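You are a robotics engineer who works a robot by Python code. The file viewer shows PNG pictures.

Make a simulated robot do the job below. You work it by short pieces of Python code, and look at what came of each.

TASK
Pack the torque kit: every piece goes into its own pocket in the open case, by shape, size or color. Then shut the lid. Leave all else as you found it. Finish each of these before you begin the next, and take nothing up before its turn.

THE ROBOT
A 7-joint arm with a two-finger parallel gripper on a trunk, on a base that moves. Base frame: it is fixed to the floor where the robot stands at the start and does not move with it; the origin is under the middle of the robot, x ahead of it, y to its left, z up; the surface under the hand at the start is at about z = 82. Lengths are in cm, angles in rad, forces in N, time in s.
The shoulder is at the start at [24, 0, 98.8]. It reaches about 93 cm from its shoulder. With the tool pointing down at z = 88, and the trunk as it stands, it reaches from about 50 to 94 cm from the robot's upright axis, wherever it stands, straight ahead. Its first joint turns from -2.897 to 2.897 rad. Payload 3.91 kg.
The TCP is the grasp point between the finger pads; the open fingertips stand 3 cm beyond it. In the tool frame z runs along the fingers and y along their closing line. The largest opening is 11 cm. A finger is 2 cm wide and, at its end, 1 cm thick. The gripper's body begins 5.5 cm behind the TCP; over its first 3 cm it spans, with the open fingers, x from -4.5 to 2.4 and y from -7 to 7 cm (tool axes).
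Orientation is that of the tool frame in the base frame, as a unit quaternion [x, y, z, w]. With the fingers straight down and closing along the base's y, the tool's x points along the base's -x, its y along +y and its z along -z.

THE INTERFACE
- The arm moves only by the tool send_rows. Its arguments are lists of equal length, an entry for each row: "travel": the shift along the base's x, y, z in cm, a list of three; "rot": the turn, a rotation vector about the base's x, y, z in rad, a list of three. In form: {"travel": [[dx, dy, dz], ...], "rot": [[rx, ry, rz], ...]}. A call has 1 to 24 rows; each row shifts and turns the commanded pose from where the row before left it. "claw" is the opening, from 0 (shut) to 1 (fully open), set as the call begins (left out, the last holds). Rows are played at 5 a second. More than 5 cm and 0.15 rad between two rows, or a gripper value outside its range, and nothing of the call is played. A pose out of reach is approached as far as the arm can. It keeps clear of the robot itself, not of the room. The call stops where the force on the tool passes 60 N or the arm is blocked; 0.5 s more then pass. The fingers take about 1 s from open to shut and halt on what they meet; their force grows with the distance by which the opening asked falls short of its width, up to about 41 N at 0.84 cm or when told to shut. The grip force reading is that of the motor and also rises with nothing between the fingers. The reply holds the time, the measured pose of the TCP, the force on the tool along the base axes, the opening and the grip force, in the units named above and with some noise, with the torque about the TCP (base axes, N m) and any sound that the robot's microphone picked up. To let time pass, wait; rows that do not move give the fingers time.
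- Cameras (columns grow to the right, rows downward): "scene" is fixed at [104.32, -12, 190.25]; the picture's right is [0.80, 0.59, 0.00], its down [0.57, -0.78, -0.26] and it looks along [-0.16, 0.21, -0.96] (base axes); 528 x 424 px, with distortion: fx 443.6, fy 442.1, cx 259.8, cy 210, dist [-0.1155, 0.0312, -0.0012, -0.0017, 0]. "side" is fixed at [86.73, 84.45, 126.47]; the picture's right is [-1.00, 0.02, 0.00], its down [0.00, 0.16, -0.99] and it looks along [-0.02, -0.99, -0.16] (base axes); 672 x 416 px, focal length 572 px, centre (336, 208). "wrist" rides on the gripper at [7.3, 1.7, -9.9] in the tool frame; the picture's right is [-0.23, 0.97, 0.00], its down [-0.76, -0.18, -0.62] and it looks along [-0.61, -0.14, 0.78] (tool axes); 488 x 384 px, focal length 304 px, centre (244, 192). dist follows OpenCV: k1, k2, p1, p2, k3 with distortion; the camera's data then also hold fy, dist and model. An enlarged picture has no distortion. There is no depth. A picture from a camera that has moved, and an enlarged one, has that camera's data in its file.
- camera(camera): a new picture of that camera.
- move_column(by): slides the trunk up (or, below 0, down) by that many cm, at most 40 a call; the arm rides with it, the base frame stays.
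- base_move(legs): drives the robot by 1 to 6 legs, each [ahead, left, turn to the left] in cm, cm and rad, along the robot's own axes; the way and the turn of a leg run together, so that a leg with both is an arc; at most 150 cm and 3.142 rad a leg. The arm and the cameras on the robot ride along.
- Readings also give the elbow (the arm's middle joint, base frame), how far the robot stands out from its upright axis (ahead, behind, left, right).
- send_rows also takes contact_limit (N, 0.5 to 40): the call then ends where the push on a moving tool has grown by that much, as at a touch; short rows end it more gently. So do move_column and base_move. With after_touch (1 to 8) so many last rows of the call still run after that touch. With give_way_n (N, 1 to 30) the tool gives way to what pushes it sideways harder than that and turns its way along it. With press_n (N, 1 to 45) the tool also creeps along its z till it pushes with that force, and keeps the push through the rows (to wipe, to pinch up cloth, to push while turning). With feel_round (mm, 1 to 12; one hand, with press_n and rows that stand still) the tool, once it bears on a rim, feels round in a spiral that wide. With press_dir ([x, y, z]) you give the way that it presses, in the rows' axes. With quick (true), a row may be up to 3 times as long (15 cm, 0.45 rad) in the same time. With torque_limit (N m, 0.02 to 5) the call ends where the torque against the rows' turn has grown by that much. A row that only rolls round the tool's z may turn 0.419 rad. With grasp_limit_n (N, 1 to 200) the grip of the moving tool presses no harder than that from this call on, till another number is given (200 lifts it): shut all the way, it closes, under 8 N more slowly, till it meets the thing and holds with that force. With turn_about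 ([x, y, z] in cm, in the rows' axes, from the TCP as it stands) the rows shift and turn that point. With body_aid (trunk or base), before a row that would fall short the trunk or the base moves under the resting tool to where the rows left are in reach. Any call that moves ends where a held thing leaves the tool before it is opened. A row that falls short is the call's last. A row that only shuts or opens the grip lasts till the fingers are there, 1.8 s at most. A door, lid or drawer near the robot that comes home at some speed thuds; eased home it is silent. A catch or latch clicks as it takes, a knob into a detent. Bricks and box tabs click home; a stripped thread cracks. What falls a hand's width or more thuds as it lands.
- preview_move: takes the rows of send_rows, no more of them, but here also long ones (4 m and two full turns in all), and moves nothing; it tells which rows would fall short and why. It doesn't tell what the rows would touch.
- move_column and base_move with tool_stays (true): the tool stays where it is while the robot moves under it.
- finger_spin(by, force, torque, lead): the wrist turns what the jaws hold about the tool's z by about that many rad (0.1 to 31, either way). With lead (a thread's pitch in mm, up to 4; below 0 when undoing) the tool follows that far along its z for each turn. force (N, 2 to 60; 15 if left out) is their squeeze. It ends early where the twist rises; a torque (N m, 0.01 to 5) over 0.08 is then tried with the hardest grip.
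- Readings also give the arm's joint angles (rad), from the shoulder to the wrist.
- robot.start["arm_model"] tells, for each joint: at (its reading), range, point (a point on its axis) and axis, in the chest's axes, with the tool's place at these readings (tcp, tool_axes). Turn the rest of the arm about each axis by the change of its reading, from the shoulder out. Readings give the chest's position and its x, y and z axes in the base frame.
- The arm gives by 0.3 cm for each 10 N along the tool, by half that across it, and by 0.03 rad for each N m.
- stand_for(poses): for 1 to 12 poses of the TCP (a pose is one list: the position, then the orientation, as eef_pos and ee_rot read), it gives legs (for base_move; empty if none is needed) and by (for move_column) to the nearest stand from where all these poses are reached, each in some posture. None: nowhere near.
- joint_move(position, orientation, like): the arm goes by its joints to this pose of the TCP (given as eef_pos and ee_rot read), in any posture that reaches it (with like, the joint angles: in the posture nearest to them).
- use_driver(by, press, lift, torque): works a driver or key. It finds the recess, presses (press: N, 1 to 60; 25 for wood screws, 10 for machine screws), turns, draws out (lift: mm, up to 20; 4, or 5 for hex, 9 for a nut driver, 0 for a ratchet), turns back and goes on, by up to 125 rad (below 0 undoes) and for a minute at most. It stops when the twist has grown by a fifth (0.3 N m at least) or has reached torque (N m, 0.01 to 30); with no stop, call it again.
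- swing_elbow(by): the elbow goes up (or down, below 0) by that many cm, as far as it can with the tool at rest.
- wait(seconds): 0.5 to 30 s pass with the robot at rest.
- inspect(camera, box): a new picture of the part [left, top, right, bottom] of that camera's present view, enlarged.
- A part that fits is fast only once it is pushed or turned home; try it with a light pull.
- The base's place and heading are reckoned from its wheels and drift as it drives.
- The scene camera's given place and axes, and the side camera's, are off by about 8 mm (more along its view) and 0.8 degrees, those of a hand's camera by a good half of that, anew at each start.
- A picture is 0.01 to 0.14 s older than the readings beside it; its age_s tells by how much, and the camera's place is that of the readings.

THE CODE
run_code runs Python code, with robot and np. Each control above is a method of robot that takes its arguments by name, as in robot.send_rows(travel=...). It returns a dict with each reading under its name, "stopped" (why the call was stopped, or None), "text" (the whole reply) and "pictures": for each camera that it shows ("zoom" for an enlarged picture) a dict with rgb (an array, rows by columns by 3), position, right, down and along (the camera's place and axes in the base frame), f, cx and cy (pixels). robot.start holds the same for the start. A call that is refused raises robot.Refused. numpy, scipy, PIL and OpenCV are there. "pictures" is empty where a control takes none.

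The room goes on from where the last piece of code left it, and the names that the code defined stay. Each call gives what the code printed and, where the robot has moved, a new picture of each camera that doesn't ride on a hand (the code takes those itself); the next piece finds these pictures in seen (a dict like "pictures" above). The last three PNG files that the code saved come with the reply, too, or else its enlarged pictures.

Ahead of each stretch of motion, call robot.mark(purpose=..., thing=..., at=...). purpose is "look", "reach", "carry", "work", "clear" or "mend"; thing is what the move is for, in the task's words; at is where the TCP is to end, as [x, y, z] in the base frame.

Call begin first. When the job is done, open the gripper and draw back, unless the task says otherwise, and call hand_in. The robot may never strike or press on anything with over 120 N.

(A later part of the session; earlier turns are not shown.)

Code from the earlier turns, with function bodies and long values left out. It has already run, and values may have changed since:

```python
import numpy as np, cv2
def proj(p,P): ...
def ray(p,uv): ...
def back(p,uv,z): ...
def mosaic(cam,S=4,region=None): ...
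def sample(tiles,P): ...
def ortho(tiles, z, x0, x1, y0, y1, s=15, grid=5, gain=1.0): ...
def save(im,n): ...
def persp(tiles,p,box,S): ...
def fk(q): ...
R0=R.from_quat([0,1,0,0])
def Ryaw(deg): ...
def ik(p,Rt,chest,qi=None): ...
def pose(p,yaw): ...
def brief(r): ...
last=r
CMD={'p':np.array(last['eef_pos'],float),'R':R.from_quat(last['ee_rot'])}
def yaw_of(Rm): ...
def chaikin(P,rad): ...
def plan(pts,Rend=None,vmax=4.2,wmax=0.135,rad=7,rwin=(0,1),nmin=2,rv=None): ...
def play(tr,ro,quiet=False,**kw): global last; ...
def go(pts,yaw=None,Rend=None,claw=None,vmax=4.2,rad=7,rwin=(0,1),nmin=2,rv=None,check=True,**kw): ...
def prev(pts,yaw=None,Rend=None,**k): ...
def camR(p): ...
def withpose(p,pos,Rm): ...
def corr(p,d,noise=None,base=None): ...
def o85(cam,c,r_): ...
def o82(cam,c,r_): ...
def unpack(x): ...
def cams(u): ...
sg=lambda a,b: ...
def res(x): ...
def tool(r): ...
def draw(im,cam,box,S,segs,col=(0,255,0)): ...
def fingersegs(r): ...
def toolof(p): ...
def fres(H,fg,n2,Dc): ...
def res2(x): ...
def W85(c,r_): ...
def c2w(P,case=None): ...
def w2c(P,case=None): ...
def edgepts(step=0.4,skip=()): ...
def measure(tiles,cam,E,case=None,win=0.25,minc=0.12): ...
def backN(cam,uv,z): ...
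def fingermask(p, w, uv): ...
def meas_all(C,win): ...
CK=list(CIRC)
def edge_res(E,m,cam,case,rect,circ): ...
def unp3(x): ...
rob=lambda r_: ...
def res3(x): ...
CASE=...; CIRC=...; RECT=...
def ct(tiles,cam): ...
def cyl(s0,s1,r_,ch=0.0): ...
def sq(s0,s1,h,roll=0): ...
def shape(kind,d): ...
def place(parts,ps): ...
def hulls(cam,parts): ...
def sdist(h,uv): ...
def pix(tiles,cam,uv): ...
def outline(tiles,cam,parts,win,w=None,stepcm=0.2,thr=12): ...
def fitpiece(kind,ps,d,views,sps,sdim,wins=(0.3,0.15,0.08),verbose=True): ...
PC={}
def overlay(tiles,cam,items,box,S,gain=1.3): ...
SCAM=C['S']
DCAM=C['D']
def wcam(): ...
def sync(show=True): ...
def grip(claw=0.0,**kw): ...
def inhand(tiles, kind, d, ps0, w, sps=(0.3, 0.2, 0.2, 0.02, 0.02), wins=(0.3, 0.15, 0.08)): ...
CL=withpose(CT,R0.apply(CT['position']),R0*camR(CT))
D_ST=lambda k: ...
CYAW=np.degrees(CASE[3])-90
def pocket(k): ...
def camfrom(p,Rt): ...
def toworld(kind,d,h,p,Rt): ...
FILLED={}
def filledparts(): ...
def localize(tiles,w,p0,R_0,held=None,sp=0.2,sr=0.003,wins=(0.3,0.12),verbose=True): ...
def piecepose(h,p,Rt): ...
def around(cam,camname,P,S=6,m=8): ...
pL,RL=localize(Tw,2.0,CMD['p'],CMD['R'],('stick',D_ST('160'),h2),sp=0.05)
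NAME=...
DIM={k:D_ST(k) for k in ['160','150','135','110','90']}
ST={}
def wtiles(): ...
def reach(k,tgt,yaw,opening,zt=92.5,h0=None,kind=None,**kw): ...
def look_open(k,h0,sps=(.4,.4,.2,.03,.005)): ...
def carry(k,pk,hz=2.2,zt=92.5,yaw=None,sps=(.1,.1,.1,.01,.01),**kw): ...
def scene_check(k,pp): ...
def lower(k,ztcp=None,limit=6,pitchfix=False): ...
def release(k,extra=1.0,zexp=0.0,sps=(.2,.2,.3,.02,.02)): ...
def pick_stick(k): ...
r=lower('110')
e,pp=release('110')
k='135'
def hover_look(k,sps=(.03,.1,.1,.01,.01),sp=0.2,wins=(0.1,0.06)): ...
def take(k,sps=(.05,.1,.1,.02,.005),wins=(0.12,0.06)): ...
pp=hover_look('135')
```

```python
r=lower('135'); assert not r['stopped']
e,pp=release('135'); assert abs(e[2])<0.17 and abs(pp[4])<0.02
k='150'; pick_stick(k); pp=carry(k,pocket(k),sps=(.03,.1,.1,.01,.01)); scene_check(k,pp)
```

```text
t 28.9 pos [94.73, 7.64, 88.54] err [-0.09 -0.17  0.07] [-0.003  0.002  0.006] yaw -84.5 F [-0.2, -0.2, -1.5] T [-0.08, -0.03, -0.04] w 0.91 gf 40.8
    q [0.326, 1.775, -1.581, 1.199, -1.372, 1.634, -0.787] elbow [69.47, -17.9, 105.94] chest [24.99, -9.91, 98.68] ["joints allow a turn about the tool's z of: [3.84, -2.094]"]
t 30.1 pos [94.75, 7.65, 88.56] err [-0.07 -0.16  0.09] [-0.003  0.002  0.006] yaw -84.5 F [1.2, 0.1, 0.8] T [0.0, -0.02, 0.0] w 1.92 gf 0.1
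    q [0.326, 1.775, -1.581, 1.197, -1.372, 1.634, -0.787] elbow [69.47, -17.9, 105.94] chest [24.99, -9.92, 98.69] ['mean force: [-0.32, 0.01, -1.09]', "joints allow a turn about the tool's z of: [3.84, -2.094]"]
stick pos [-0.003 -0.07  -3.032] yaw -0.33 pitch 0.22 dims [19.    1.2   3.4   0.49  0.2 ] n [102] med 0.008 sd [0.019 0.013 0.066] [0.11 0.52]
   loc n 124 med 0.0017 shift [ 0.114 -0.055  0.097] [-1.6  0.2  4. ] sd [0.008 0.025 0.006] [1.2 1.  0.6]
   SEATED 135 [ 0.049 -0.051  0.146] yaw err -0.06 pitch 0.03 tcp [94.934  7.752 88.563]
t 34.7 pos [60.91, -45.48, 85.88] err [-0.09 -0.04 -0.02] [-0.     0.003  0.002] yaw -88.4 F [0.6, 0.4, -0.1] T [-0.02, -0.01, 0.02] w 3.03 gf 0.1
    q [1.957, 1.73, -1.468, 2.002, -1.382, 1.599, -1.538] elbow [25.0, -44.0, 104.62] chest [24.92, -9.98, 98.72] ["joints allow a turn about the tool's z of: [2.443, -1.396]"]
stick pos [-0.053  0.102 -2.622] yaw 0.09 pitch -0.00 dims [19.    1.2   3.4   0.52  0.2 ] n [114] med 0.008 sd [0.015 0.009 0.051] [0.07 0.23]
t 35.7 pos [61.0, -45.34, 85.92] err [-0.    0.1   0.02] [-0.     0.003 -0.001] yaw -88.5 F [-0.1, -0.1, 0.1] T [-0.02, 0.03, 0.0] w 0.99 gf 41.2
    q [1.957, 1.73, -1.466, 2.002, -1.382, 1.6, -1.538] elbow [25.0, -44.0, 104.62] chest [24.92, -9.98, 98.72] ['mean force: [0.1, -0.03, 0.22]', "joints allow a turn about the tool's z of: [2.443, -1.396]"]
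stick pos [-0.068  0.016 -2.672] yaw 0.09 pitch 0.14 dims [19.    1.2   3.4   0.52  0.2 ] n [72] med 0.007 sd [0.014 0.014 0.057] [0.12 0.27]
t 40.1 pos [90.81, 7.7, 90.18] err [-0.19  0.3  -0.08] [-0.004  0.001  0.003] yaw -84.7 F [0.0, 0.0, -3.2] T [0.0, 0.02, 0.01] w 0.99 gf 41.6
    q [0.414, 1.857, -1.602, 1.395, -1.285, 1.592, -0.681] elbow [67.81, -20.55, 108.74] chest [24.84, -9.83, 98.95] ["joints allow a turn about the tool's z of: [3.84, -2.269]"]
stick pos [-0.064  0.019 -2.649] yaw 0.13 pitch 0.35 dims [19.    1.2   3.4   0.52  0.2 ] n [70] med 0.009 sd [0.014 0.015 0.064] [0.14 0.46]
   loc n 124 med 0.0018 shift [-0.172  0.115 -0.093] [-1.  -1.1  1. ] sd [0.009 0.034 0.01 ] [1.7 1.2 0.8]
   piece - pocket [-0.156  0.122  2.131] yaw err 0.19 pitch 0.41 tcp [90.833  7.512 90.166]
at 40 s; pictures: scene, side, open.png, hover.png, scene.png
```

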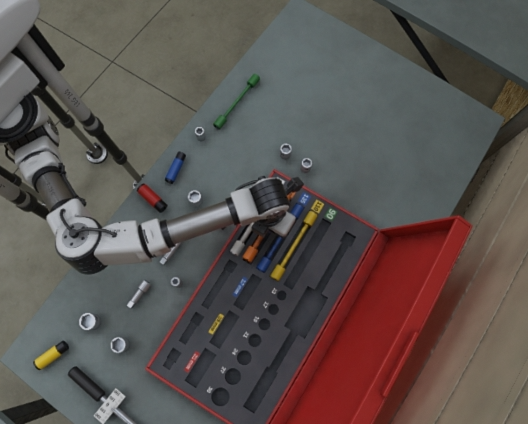

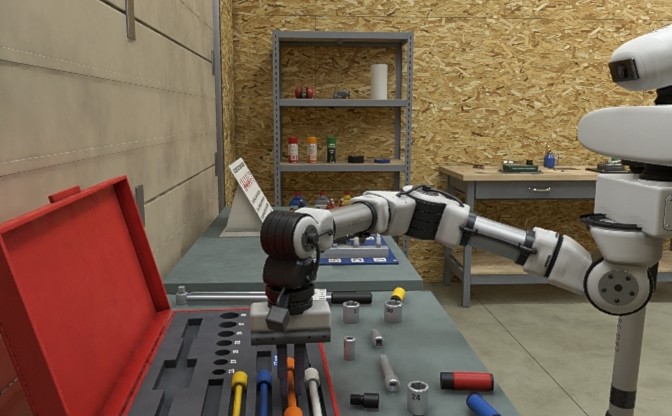

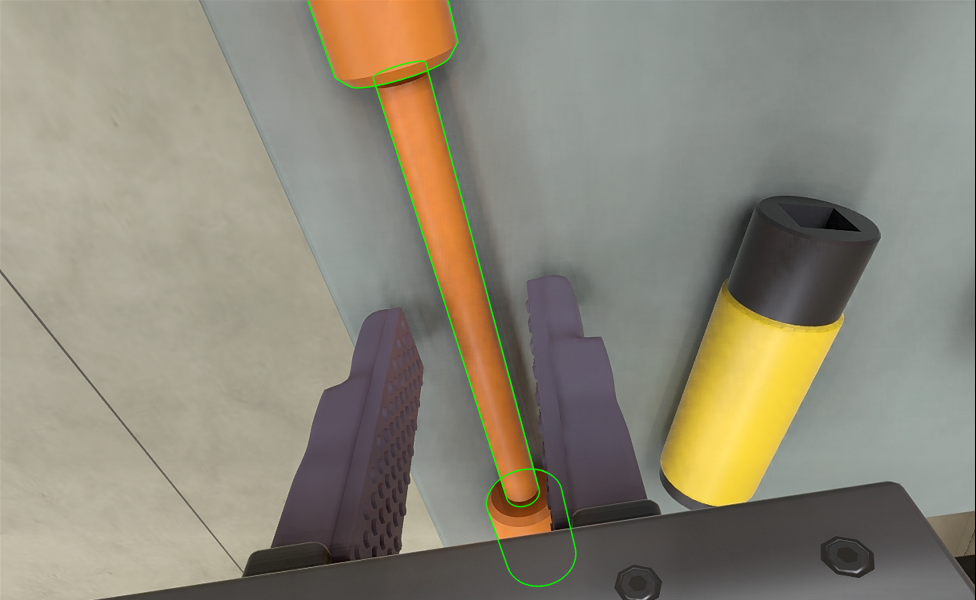

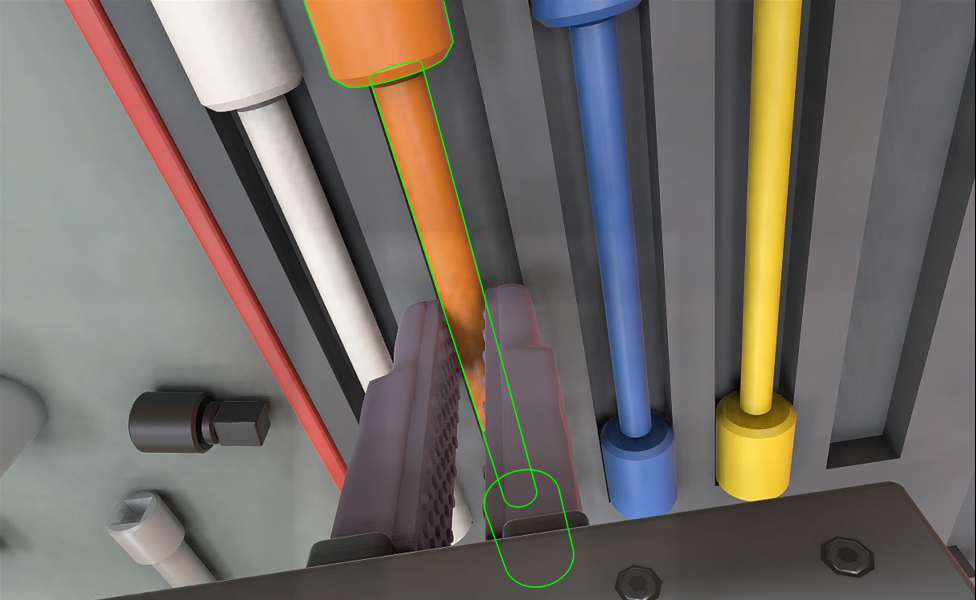

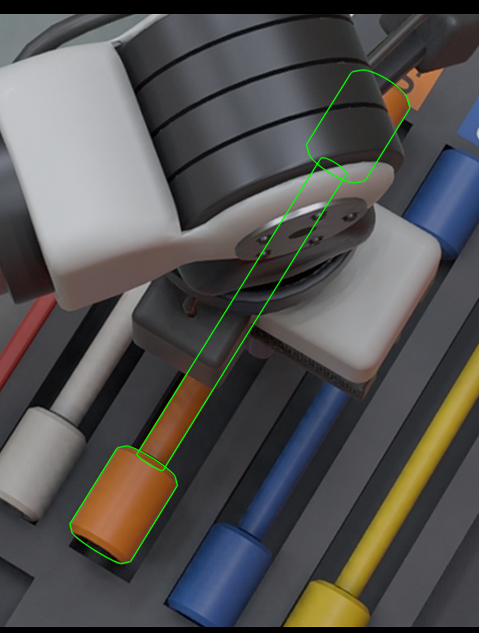

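```python
r=lower('150'); assert not r['stopped']
e,pp=release('150'); assert abs(e[2])<0.2 and abs(pp[4])<0.02
DIM['l17']=np.array([8.5,1.275,1.17,2.1,0.56,0.08]); DIM['l19']=np.array([8.5,1.395,1.29,2.1,0.56,0.08]); DIM['l21']=np.array([8.5,1.515,1.41,2.1,0.56,0.08])
def reach_lug(k,yaw):
    kind,ps,d=PC[k]; tgt=np.array([ps[0],ps[1],81.98+DIM[k][1]-0.42+3])
    r=reach(k,tgt,yaw,2*DIM[k][1]+1.7); h=look_open(k,[0,0,-2.55,0,0]); return r,h
r,h=reach_lug('l17',np.degrees(PC['l17'][1][3]))
```

```text
t 41.2 pos [90.97, 7.49, 88.59] err [-0.03  0.09  0.12] [-0.003  0.002  0.005] yaw -84.7 F [0.1, 0.2, -2.2] T [-0.01, -0.01, 0.02] w 0.99 gf 40.6
    q [0.415, 1.836, -1.62, 1.401, -1.302, 1.571, -0.681] elbow [68.25, -20.59, 108.17] chest [24.84, -9.82, 98.95] ["joints allow a turn about the tool's z of: [3.84, -2.269]"]
t 42.0 pos [90.98, 7.51, 88.61] err [-0.02  0.11  0.14] [-0.003  0.002  0.005] yaw -84.7 F [0.0, 0.2, -0.7] T [-0.03, 0.02, -0.02] w 1.94 gf 0.1
    q [0.415, 1.836, -1.618, 1.401, -1.302, 1.571, -0.681] elbow [68.09, -20.68, 108.32] chest [24.83, -9.83, 98.96] ['mean force: [-0.08, -0.27, -1.72]', "joints allow a turn about the tool's z of: [3.84, -2.269]"]
stick pos [-0.093  0.05  -3.071] yaw -0.00 pitch -0.68 dims [19.    1.2   3.4   0.52  0.2 ] n [102] med 0.009 sd [0.024 0.013 0.067] [0.09 0.43]
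   loc n 106 med 0.0016 shift [-0.009 -0.001  0.126] [-0.3  0.6  2.9] sd [0.011 0.1   0.009] [1.6 1.2 0.8]
   SEATED 150 [0.021 0.028 0.135] yaw err 0.04 pitch -0.61 tcp [90.99   7.403 88.592]
t 45.2 pos [61.86, 6.8, 85.6] err [ 0.09 -0.11 -0.24] [ 0.002  0.006 -0.003] yaw -75.5 F [-0.7, 0.3, 0.3] T [0.0, 0.01, -0.05] w 4.24 gf 0.0
    q [0.7, 1.866, -1.433, 2.4, -1.265, 1.443, -0.122] elbow [63.25, -29.28, 109.57] chest [24.87, -9.88, 98.65] ["joints allow a turn about the tool's z of: [3.142, -2.967]"]
lug pos [-0.161 -0.1   -2.415] yaw 0.44 pitch 0.19 dims [8.5   1.275 1.17  2.1   0.56  0.08 ] n [102] med 0.005 sd [0.01  0.006 0.023] [0.1  0.24]
at 45 s; pictures: scene, side, seated.png, open.png
```

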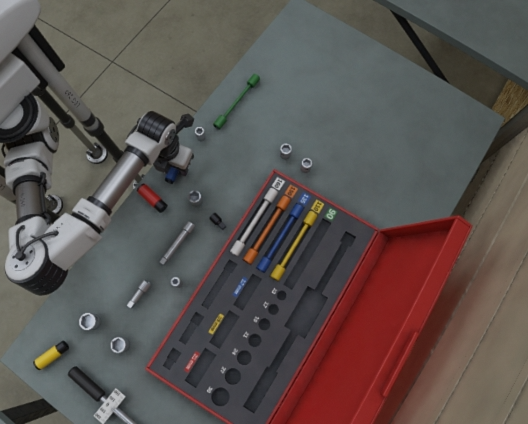

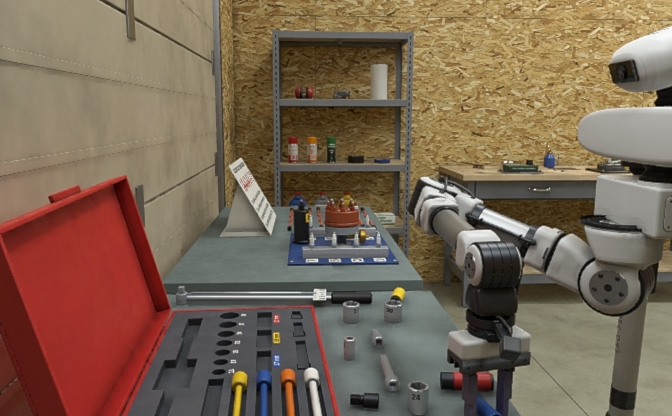

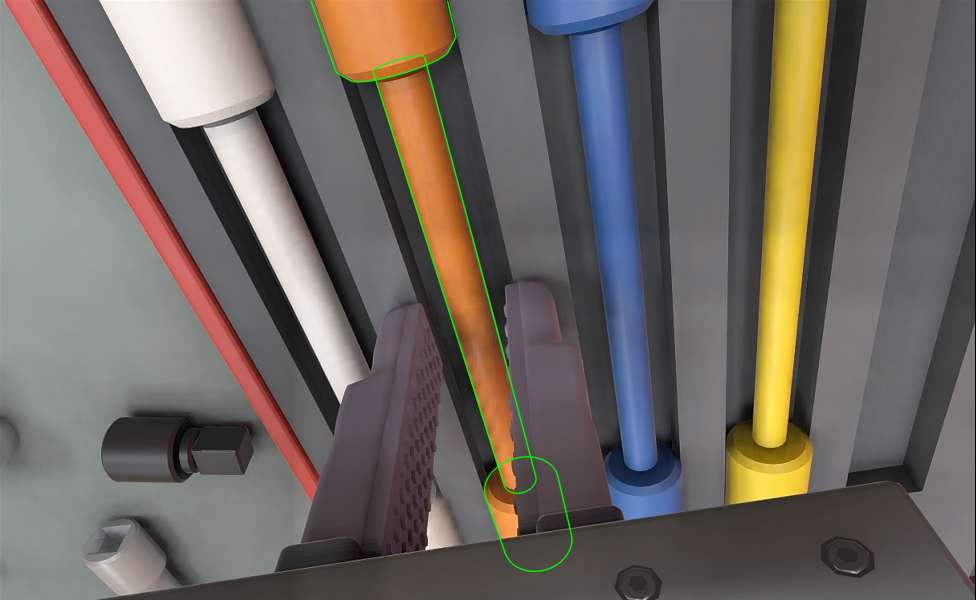

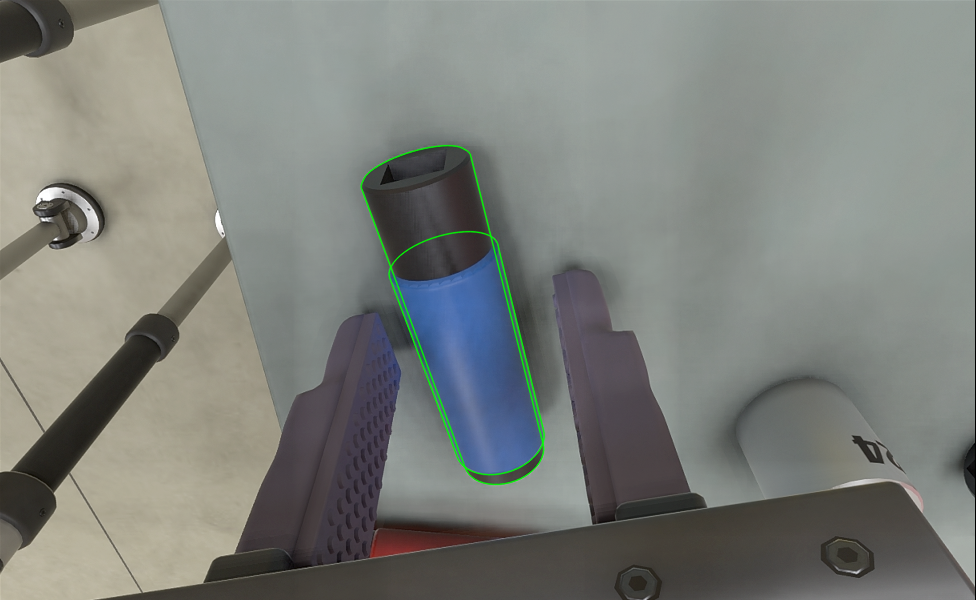

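```python
def verify(keys,extra=(),sp4=0.02):
    P=np.concatenate([np.concatenate(place(shape(FILLED[k][0],FILLED[k][2]),FILLED[k][1])) for k in keys])
    Ts=around(SCAM,'scene',P,S=5); Td=around(DCAM,'side',P,S=5); out={}
    for k in keys:
        kind,ps,d=FILLED[k]
        ps2,_=fitpiece(kind,ps,d,[(Ts,SCAM,None),(Td,DCAM,None)]+list(extra),[.2,.2,.2,.01 if kind!='sock' else 0,sp4],0,wins=(0.15,0.08),verbose=False)
        pk=PK(k); print(k,w2c(ps2[:3])-w2c(pk),'yaw %.2f pitch %.2f'%((np.degrees(ps2[3])-CYAW+90)%180-90,np.degrees(ps2[4]))); out[k]=(kind,ps2,d)
    uv=proj(DCAM,P); box=[uv[:,0].min()-10,uv[:,1].min()-10,uv[:,0].max()+10,min(416,uv[:,1].max()+10)]
    save(overlay(Td,DCAM,out.values(),box,min(10,1400/(box[2]-box[0]))),'vside.png')
    uv=proj(SCAM,P); box=list(uv.min(0)-10)+list(uv.max(0)+10)
    save(overlay(Ts,SCAM,out.values(),box,min(7,1100/(box[3]-box[1]))),'vscene.png')
def PK(k):
    if k in CIRC: return c2w(CIRC[k][:2])
    if k in('eL','eS','ad'): return c2w([2.23,(RECT[k+'h'][3]+RECT[k+'s'][2])/2])
    return pocket(k)
verify(['160','150','135','110'])
k='l17'; r=take(k); assert 2.2<r['gripper_width']<2.7
pp=carry(k,PK(k),hz=2.3,sps=(.03,.1,.1,.01,.01))
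```

```text
160 [0.056 0.005 0.017] yaw -0.02 pitch -0.03
150 [ 0.008 -0.008  0.02 ] yaw 0.02 pitch -0.05
135 [ 0.03  -0.064  0.093] yaw -0.03 pitch -0.56
110 [ 0.055 -0.027 -0.029] yaw 0.02 pitch 0.01
t 46.2 pos [61.89, 6.79, 85.57] err [ 0.12 -0.12 -0.27] [ 0.002  0.006 -0.003] yaw -75.5 F [-0.2, 0.0, 0.6] T [0.02, 0.01, 0.0] w 2.4 gf 41.2
    q [0.7, 1.866, -1.435, 2.398, -1.267, 1.443, -0.122] elbow [63.25, -29.28, 109.57] chest [24.88, -9.88, 98.64] ['mean force: [0.18, 0.07, 0.09]', "joints allow a turn about the tool's z of: [3.142, -2.967]"]
lug pos [-0.163  0.002 -2.39 ] yaw -0.06 pitch 0.33 dims [8.5   1.275 1.17  2.1   0.56  0.08 ] n [61] med 0.006 sd [0.011 0.009 0.027] [0.14 0.24]
t 49.4 pos [96.26, -7.95, 89.98] err [-0.04 -0.2  -0.1 ] [-0.002  0.001  0.003] yaw -84.7 F [0.9, 0.3, -0.8] T [0.0, -0.01, 0.0] w 2.4 gf 41.1
    q [0.604, 1.775, -1.531, 1.244, -1.389, 1.676, -1.009] elbow [65.97, -27.11, 106.14] chest [24.89, -9.88, 98.64] ["joints allow a turn about the tool's z of: [4.189, -1.92]"]
lug pos [-0.167 -0.004 -2.395] yaw -0.04 pitch 0.55 dims [8.5   1.275 1.17  2.1   0.56  0.08 ] n [58] med 0.005 sd [0.011 0.009 0.029] [0.14 0.36]
   loc n 142 med 0.0026 shift [ 0.078 -0.121 -0.112] [-0.6  0.1  1.4] sd [0.009 0.006 0.006] [1.  0.9 0.5]
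   piece - pocket [ 0.06  -0.125  2.182] yaw err 0.04 pitch 0.58 tcp [96.373 -7.874 89.964]
at 49 s; pictures: scene, side, vside.png, vscene.png, hover.png
```

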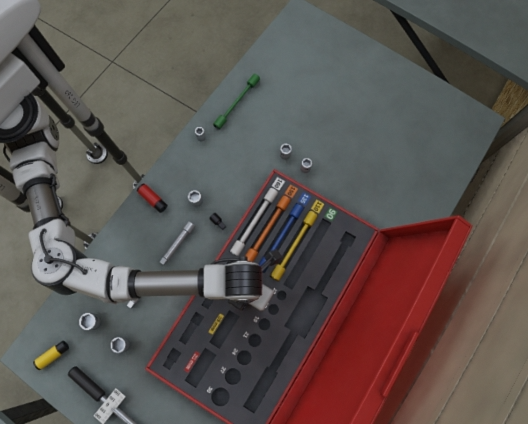

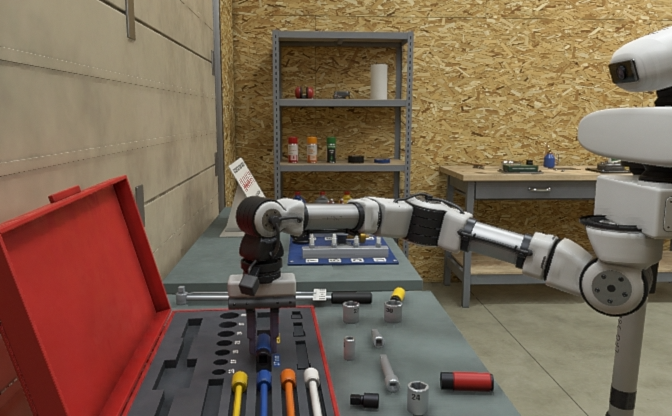

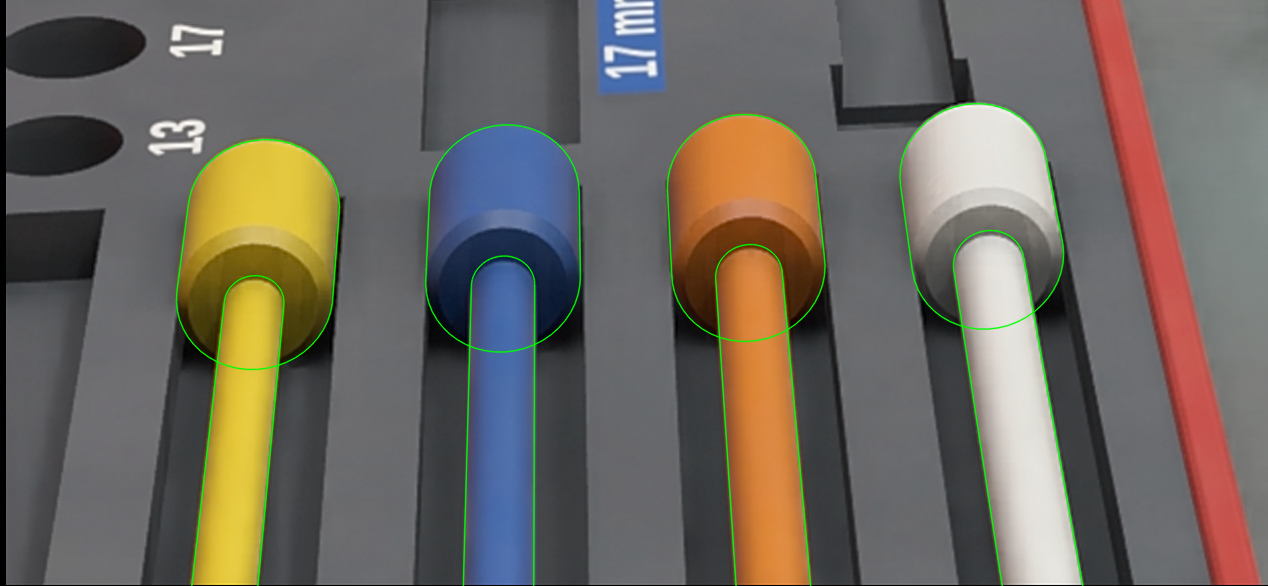

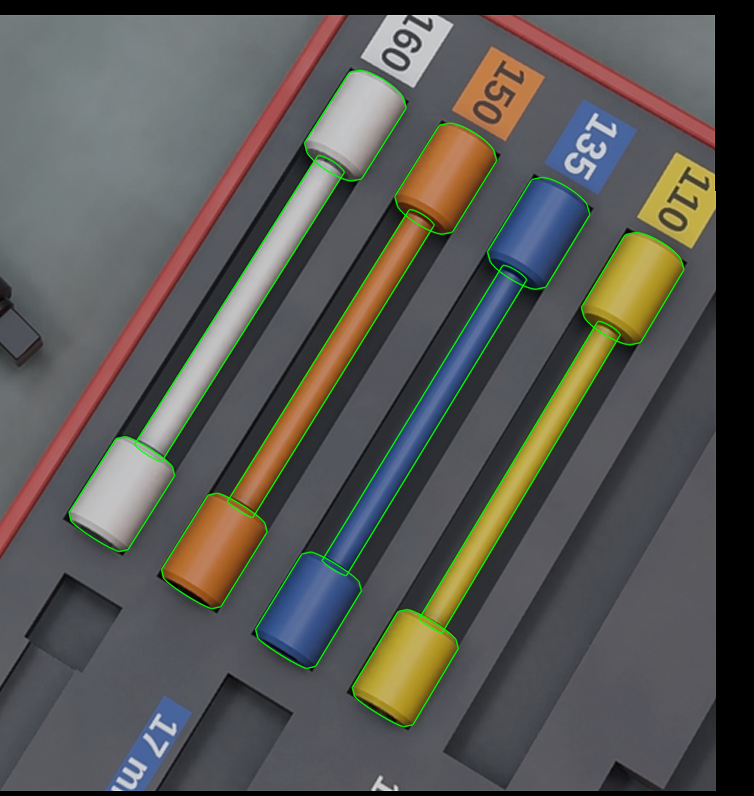

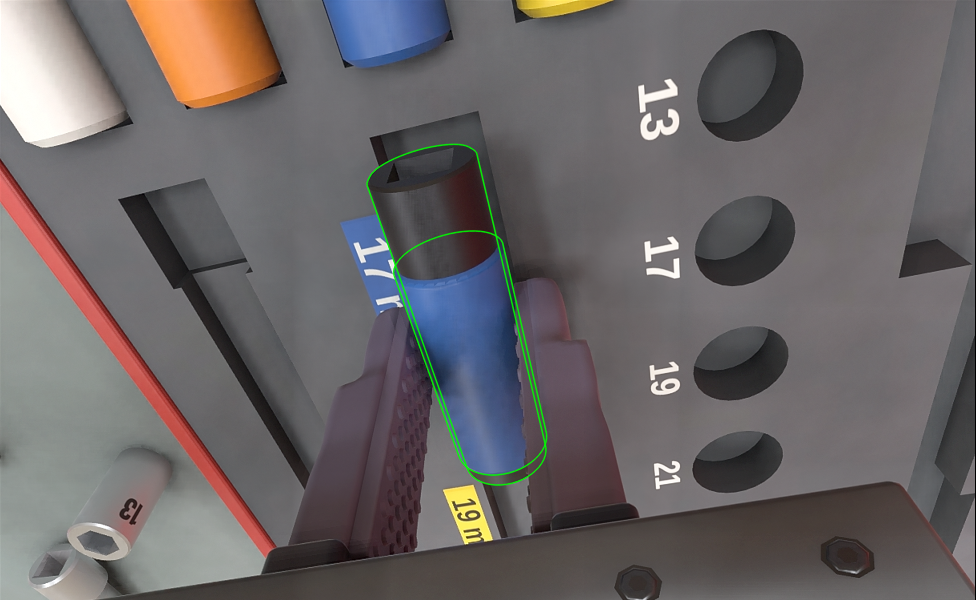

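```python
k='l17'; r=lower(k,CASE[2]+3.02); assert not r['stopped']
e,pp=release(k,extra=0.9,zexp=0.07)
kind,ps,d=PC['l21']; tgt=np.array([ps[0],ps[1],81.98+DIM['l21'][1]-0.3+3]); p=CMD['p']
prev([[p[0],p[1],94],[tgt[0],tgt[1],94],tgt],np.degrees(ps[3])-360,rad=4.5,rwin=(0.12,0.85))
```

```text
t 50.6 pos [96.21, -7.64, 88.26] err [-0.09  0.11 -0.15] [-0.001  0.001  0.002] yaw -84.7 F [0.5, -0.9, -1.2] T [0.03, -0.01, -0.01] w 2.4 gf 40.4
    q [0.607, 1.756, -1.543, 1.262, -1.401, 1.653, -0.998] elbow [66.09, -27.11, 105.77] chest [24.89, -9.88, 98.64] ["joints allow a turn about the tool's z of: [4.189, -1.92]"]
t 51.3 pos [96.21, -7.64, 88.26] err [-0.09  0.11 -0.15] [ 0.002 -0.002 -0.001] yaw -84.9 F [-0.2, -1.0, 0.1] T [-0.01, 0.03, 0.0] w 3.31 gf 0.1
    q [0.607, 1.756, -1.543, 1.262, -1.401, 1.653, -0.995] elbow [66.09, -27.11, 105.77] chest [24.88, -9.88, 98.64] ['mean force: [0.04, 0.14, -0.57]', "joints allow a turn about the tool's z of: [4.189, -1.92]"]
lug pos [-0.098  0.004 -2.892] yaw -1.07 pitch -2.63 dims [8.5   1.275 1.17  2.1   0.56  0.08 ] n [84] med 0.007 sd [0.021 0.008 0.037] [0.15 0.47]
   loc n 111 med 0.0028 shift [0.016 0.043 0.026] [ 0.3 -0.6 -3.2] sd [0.007 0.006 0.006] [1.1 0.9 0.6]
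   SEATED l17 [ 0.03  -0.027  0.154] yaw err -1.21 pitch -2.62 tcp [96.318 -7.711 88.432]
21 every row is in reach
at 51 s; pictures: scene, side, seated.png
```

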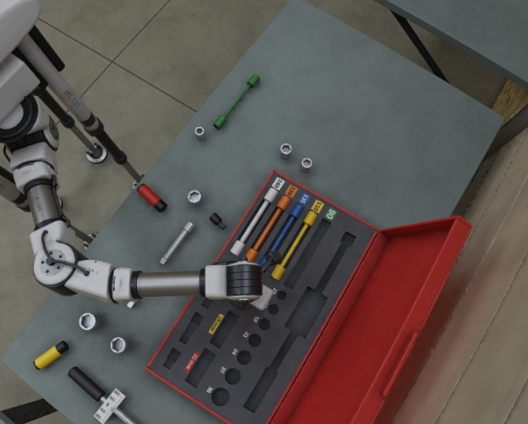

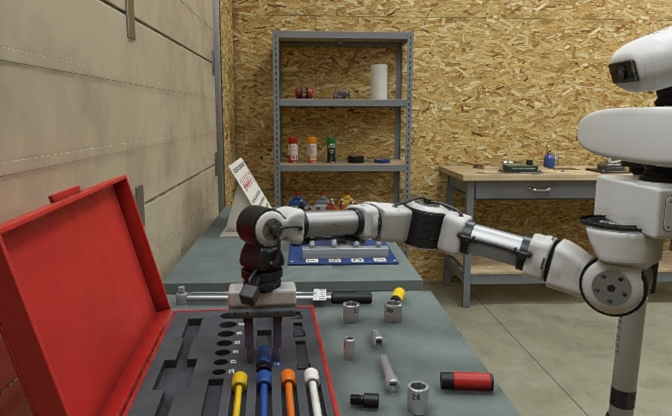

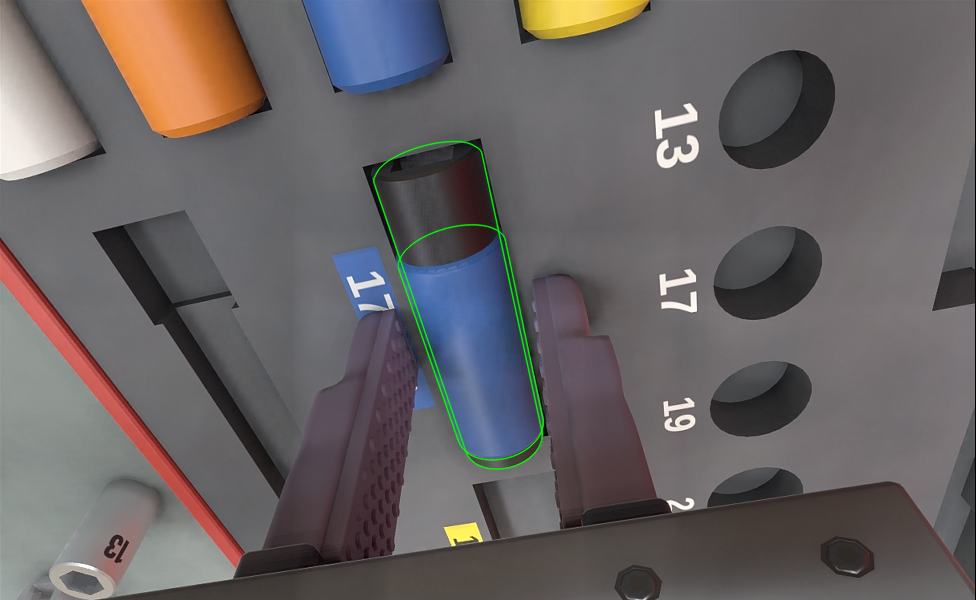

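```python
def reach_lug(k,yaw,dz=0.3):
    kind,ps,d=PC[k]; tgt=np.array([ps[0],ps[1],81.98+DIM[k][1]-dz+3])
    r=reach(k,tgt,yaw,2*DIM[k][1]+1.7); h=look_open(k,[0,0,-2.55,0,0]); return r,h
r,h=reach_lug('l21',np.degrees(PC['l21'][1][3])-360)
FILLED['l17']=('lug',np.r_[PK('l17')+[0,0,0.075],np.radians(CYAW),0],DIM['l17'])
verify(['l17','135','110'])
```

```text
t 55.9 pos [62.33, -3.16, 86.28] err [ 0.05 -0.05  0.08] [0.002 0.002 0.001] yaw 174.2 F [-0.4, -0.6, 0.1] T [0.0, 0.0, 0.02] w 4.71 gf 0.0
    q [1.08, 1.883, -1.379, 2.501, -1.229, 1.431, 1.532] elbow [54.01, -38.26, 110.67] chest [25.01, -9.97, 98.8] ["joints allow a turn about the tool's z of: [1.571, -4.538]"]
lug pos [-0.031 -0.072 -2.729] yaw 0.09 pitch -0.10 dims [8.5   1.515 1.41  2.1   0.56  0.08 ] n [107] med 0.004 sd [0.009 0.005 0.02 ] [0.09 0.22]
l17 [ 0.028  0.058 -0.013] yaw -0.34 pitch -0.39
135 [ 0.027 -0.083  0.034] yaw -0.01 pitch -0.11
110 [ 0.053 -0.027 -0.028] yaw 0.01 pitch 0.02
at 56 s; pictures: scene, side, open.png, vside.png, vscene.png
```

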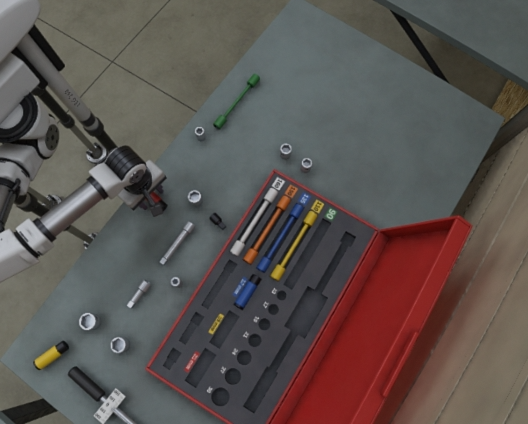

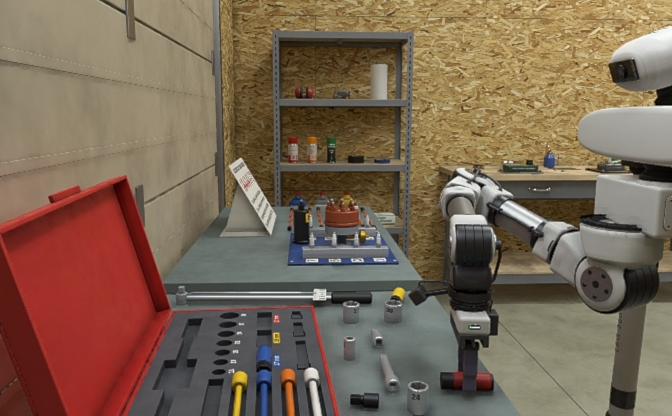

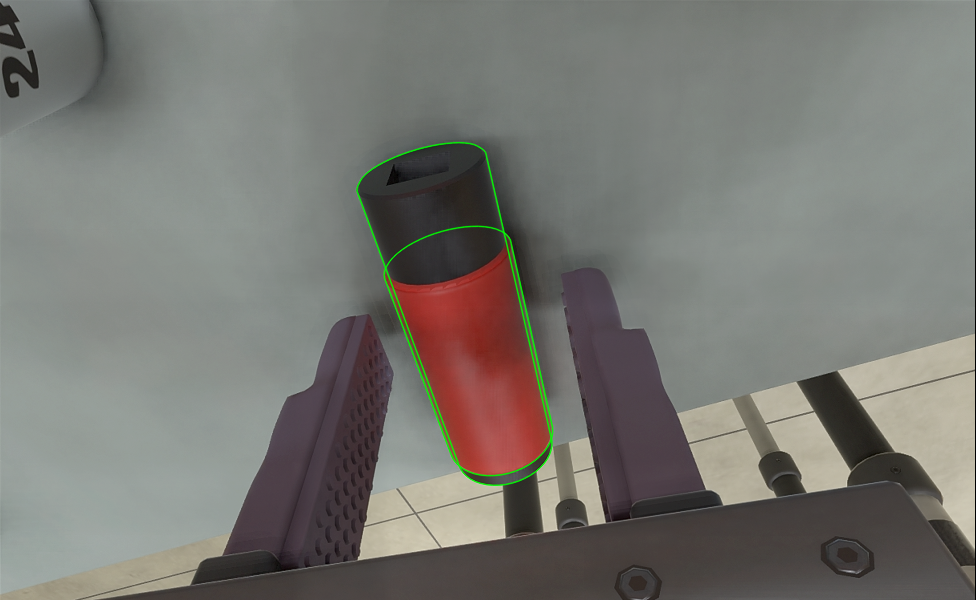

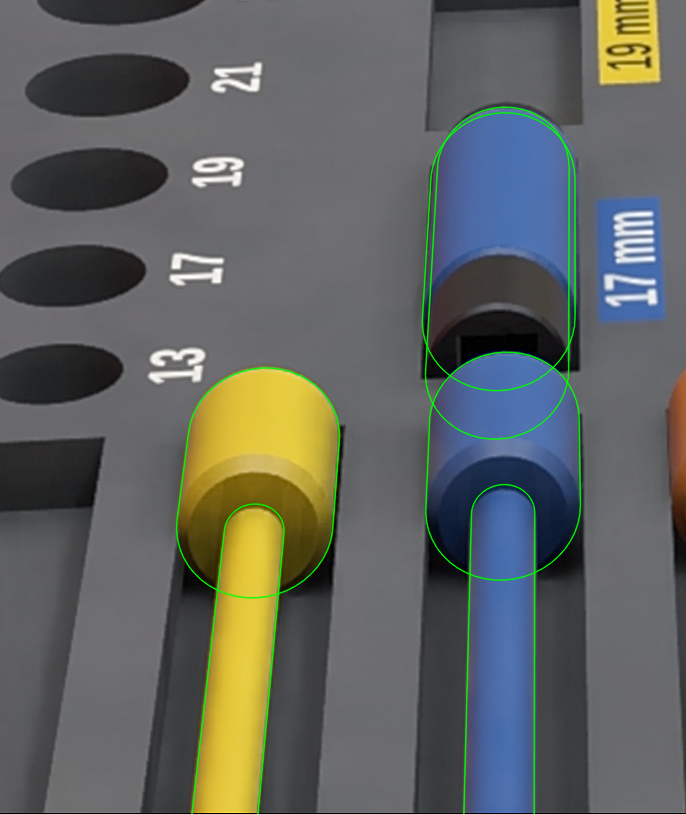

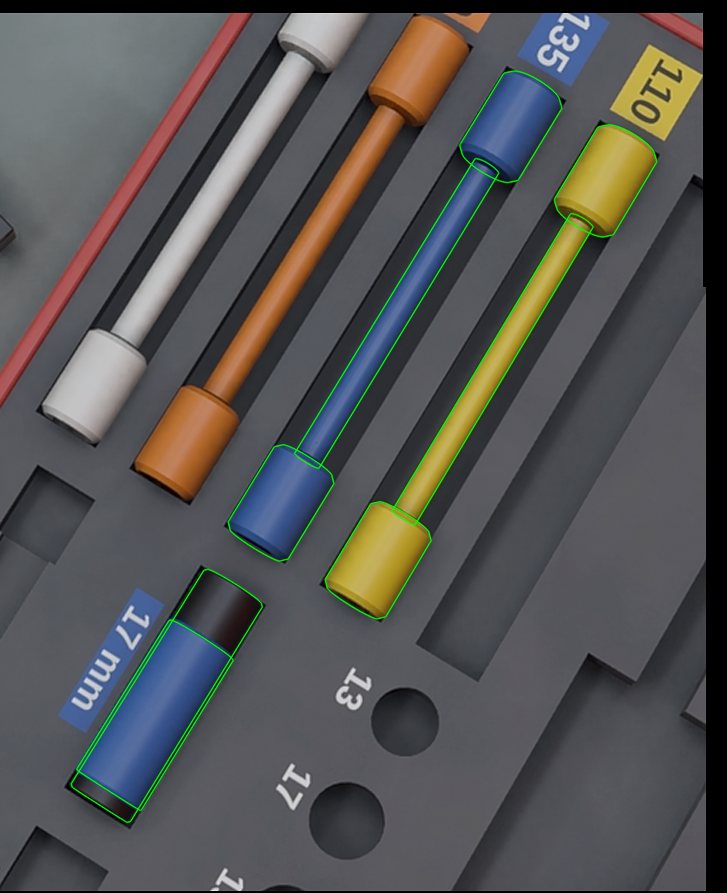

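```python
def take(k,sps=(.05,.1,.1,.02,.005),wins=(0.12,0.06),zwant=-2.55):
    kind=PC[k][0]; h=ST['h'].copy(); dz=min(0,h[2]-zwant); dz=dz if dz<-0.08 else 0
    robot.mark(purpose='reach',thing=NAME[k],at=(CMD['p']+[0,0,dz]).tolist())
    if dz: r=play([[0,0,dz],[0,0,0],[0,0,0],[0,0,0]],np.zeros((4,3)),claw=0.0); wins=(0.2,)+tuple(wins)
    else: r=grip(0)
    h[1]=0; h[2]-=dz
    if kind!='sock': h[3]=0 if abs(h[3])<1 else np.pi
    Tw=wtiles(); ST['h']=inhand(Tw,kind,DIM[k],h,r['gripper_width'],sps=sps,wins=wins); return r
k='l21'; r=take(k); assert 2.7<r['gripper_width']<3.1 and r['gripper_force']>30
pp=carry(k,PK(k),hz=2.5,sps=(.03,.1,.1,.01,.01))
```

```text
t 56.9 pos [62.34, -3.2, 86.11] err [ 0.06 -0.09  0.09] [0.002 0.002 0.001] yaw 174.2 F [0.2, 1.0, 1.3] T [-0.01, 0.0, -0.01] w 2.87 gf 40.8
    q [1.079, 1.883, -1.382, 2.503, -1.232, 1.429, 1.534] elbow [54.01, -38.26, 110.67] chest [25.0, -9.97, 98.8] ['mean force: [0.01, 0.07, 0.76]', "joints allow a turn about the tool's z of: [1.571, -4.538]"]
lug pos [-0.036  0.013 -2.608] yaw 0.17 pitch -0.05 dims [8.5   1.515 1.41  2.1   0.56  0.08 ] n [66] med 0.003 sd [0.01  0.008 0.023] [0.13 0.24]
t 61.6 pos [98.11, -28.03, 90.64] err [ 0.02 -0.06  0.15] [0.001 0.004 0.007] yaw -84.5 F [-0.1, -0.1, -2.6] T [0.0, -0.02, 0.01] w 2.87 gf 41.4
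    q [0.775, 1.749, -1.51, 0.97, -1.457, 1.726, -1.454] elbow [62.83, -31.98, 105.25] chest [25.02, -9.97, 98.77] ["joints allow a turn about the tool's z of: [4.538, -1.396]"]
lug pos [-0.043 -0.001 -2.636] yaw 0.20 pitch 0.23 dims [8.5   1.515 1.41  2.1   0.56  0.08 ] n [60] med 0.003 sd [0.01  0.008 0.025] [0.14 0.33]
   loc n 128 med 0.0040 shift [ 0.015 -0.008  0.136] [-0.7  4.8  4.6] sd [0.009 0.008 0.006] [1.4 1.  0.6]
   piece - pocket [-0.012 -0.003  2.608] yaw err 0.47 pitch 0.25 tcp [ 98.105 -27.978  90.63 ]
at 62 s; pictures: scene, side, hover.png
```

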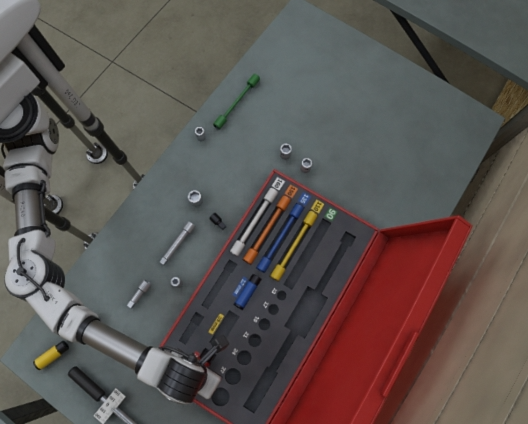

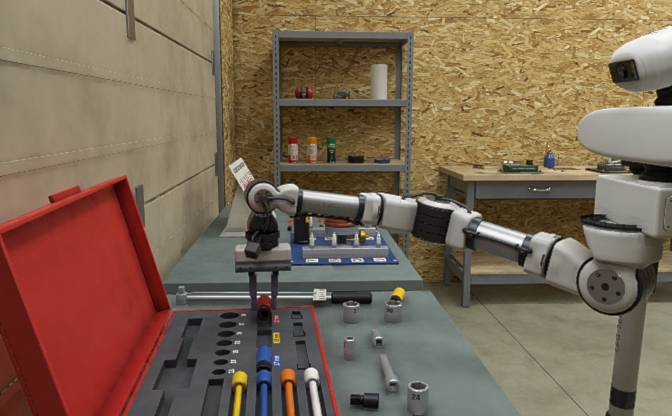

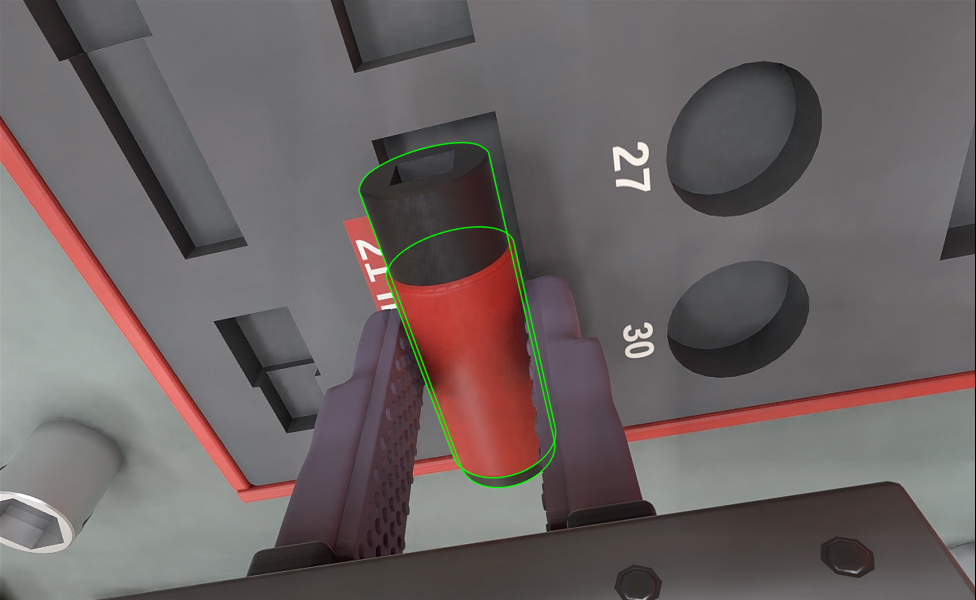

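```python
k='l21'; r=lower(k,CASE[2]+3.06); assert not r['stopped']
e,pp=release(k,extra=0.9,zexp=0.28,sps=(.1,.1,.2,.01,.01)); assert e[2]<0.45
k='l19'; r,h=reach_lug(k,np.degrees(PC[k][1][3]),dz=0.35)
assert not r['stopped'] and abs(h[1])<0.45 and abs(h[0])<0.6 and -2.9<h[2]<-2.25
r=take(k); assert 2.4<r['gripper_width']<2.9 and r['gripper_force']>30
pp=carry(k,PK(k),hz=2.4,zt=93,sps=(.03,.1,.1,.01,.01))
```

```text
t 62.9 pos [98.29, -27.99, 88.46] err [ 0.17 -0.02  0.01] [0.    0.001 0.003] yaw -84.9 F [-1.0, -0.3, -0.7] T [0.02, 0.0, 0.05] w 2.87 gf 40.9
    q [0.784, 1.719, -1.524, 0.991, -1.47, 1.696, -1.438] elbow [62.61, -32.24, 104.38] chest [25.01, -9.97, 98.78] ["joints allow a turn about the tool's z of: [4.363, -1.571]"]
t 63.7 pos [98.3, -28.0, 88.47] err [ 0.18 -0.03  0.02] [0.    0.001 0.003] yaw -84.9 F [0.5, -0.5, 0.2] T [0.0, -0.02, -0.01] w 3.79 gf 0.0
    q [0.784, 1.719, -1.524, 0.991, -1.47, 1.696, -1.438] elbow [62.61, -32.24, 104.38] chest [25.01, -9.97, 98.78] ['mean force: [-0.09, 0.29, -0.41]', "joints allow a turn about the tool's z of: [4.363, -1.571]"]
lug pos [-0.069 -0.013 -2.707] yaw 0.06 pitch -0.39 dims [8.5   1.515 1.41  2.1   0.56  0.08 ] n [96] med 0.005 sd [0.014 0.006 0.023] [0.1  0.31]
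   loc n 104 med 0.0044 shift [ 0.051 -0.086 -0.01 ] [ 0.   0.6 -1. ] sd [0.008 0.006 0.006] [1.3 1.  0.7]
   SEATED l21 [ 0.029 -0.064  0.342] yaw err -0.20 pitch -0.38 tcp [ 98.168 -28.059  88.436]
t 66.9 pos [67.59, -47.91, 85.85] err [-0.2   0.09 -0.18] [ 0.    -0.007 -0.001] yaw -106.1 F [-0.8, -0.8, 0.4] T [0.02, 0.0, 0.04] w 4.45 gf 0.1
    q [1.768, 1.707, -1.485, 1.782, -1.421, 1.62, -1.262] elbow [31.37, -45.56, 103.79] chest [25.01, -9.96, 98.75] ["joints allow a turn about the tool's z of: [3.665, -1.745]"]
lug pos [-0.184  0.195 -2.587] yaw 0.01 pitch 0.08 dims [8.5   1.395 1.29  2.1   0.56  0.08 ] n [99] med 0.005 sd [0.01  0.005 0.025] [0.09 0.24]
t 68.0 pos [67.56, -48.12, 86.06] err [-0.23 -0.12  0.03] [ 0.    -0.007 -0.001] yaw -106.1 F [0.4, 1.1, -0.9] T [0.01, -0.02, -0.01] w 2.62 gf 41.0
    q [1.768, 1.707, -1.484, 1.782, -1.419, 1.62, -1.264] elbow [31.36, -45.24, 104.12] chest [24.85, -9.91, 98.82] ['mean force: [-0.28, 0.2, 0.25]', "joints allow a turn about the tool's z of: [3.665, -1.745]"]
lug pos [-0.179  0.001 -2.684] yaw 0.32 pitch 0.20 dims [8.5   1.395 1.29  2.1   0.56  0.08 ] n [65] med 0.004 sd [0.01  0.009 0.025] [0.13 0.24]
t 71.4 pos [96.98, -17.98, 90.46] err [-0.23 -0.04 -0.01] [ 0.003 -0.005 -0.003] yaw -85.1 F [-1.0, 0.1, -1.2] T [0.01, 0.01, 0.01] w 2.62 gf 41.1
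    q [0.74, 1.794, -1.555, 1.185, -1.37, 1.66, -1.197] elbow [63.0, -30.86, 106.88] chest [24.86, -9.91, 98.82] ["joints allow a turn about the tool's z of: [4.363, -1.745]"]
lug pos [-0.179  0.002 -2.687] yaw 0.34 pitch 0.34 dims [8.5   1.395 1.29  2.1   0.56  0.08 ] n [62] med 0.002 sd [0.01  0.009 0.027] [0.14 0.35]
   loc n 134 med 0.0035 shift [-0.211 -0.106 -0.007] [ 2.5 -6.6 -5. ] sd [0.008 0.006 0.006] [1.  0.9 0.5]
   piece - pocket [-0.2   -0.082  2.39 ] yaw err 0.05 pitch 0.24 tcp [ 96.998 -18.043  90.463]
at 71 s; pictures: scene, side, seated.png, open.png, hover.png
```

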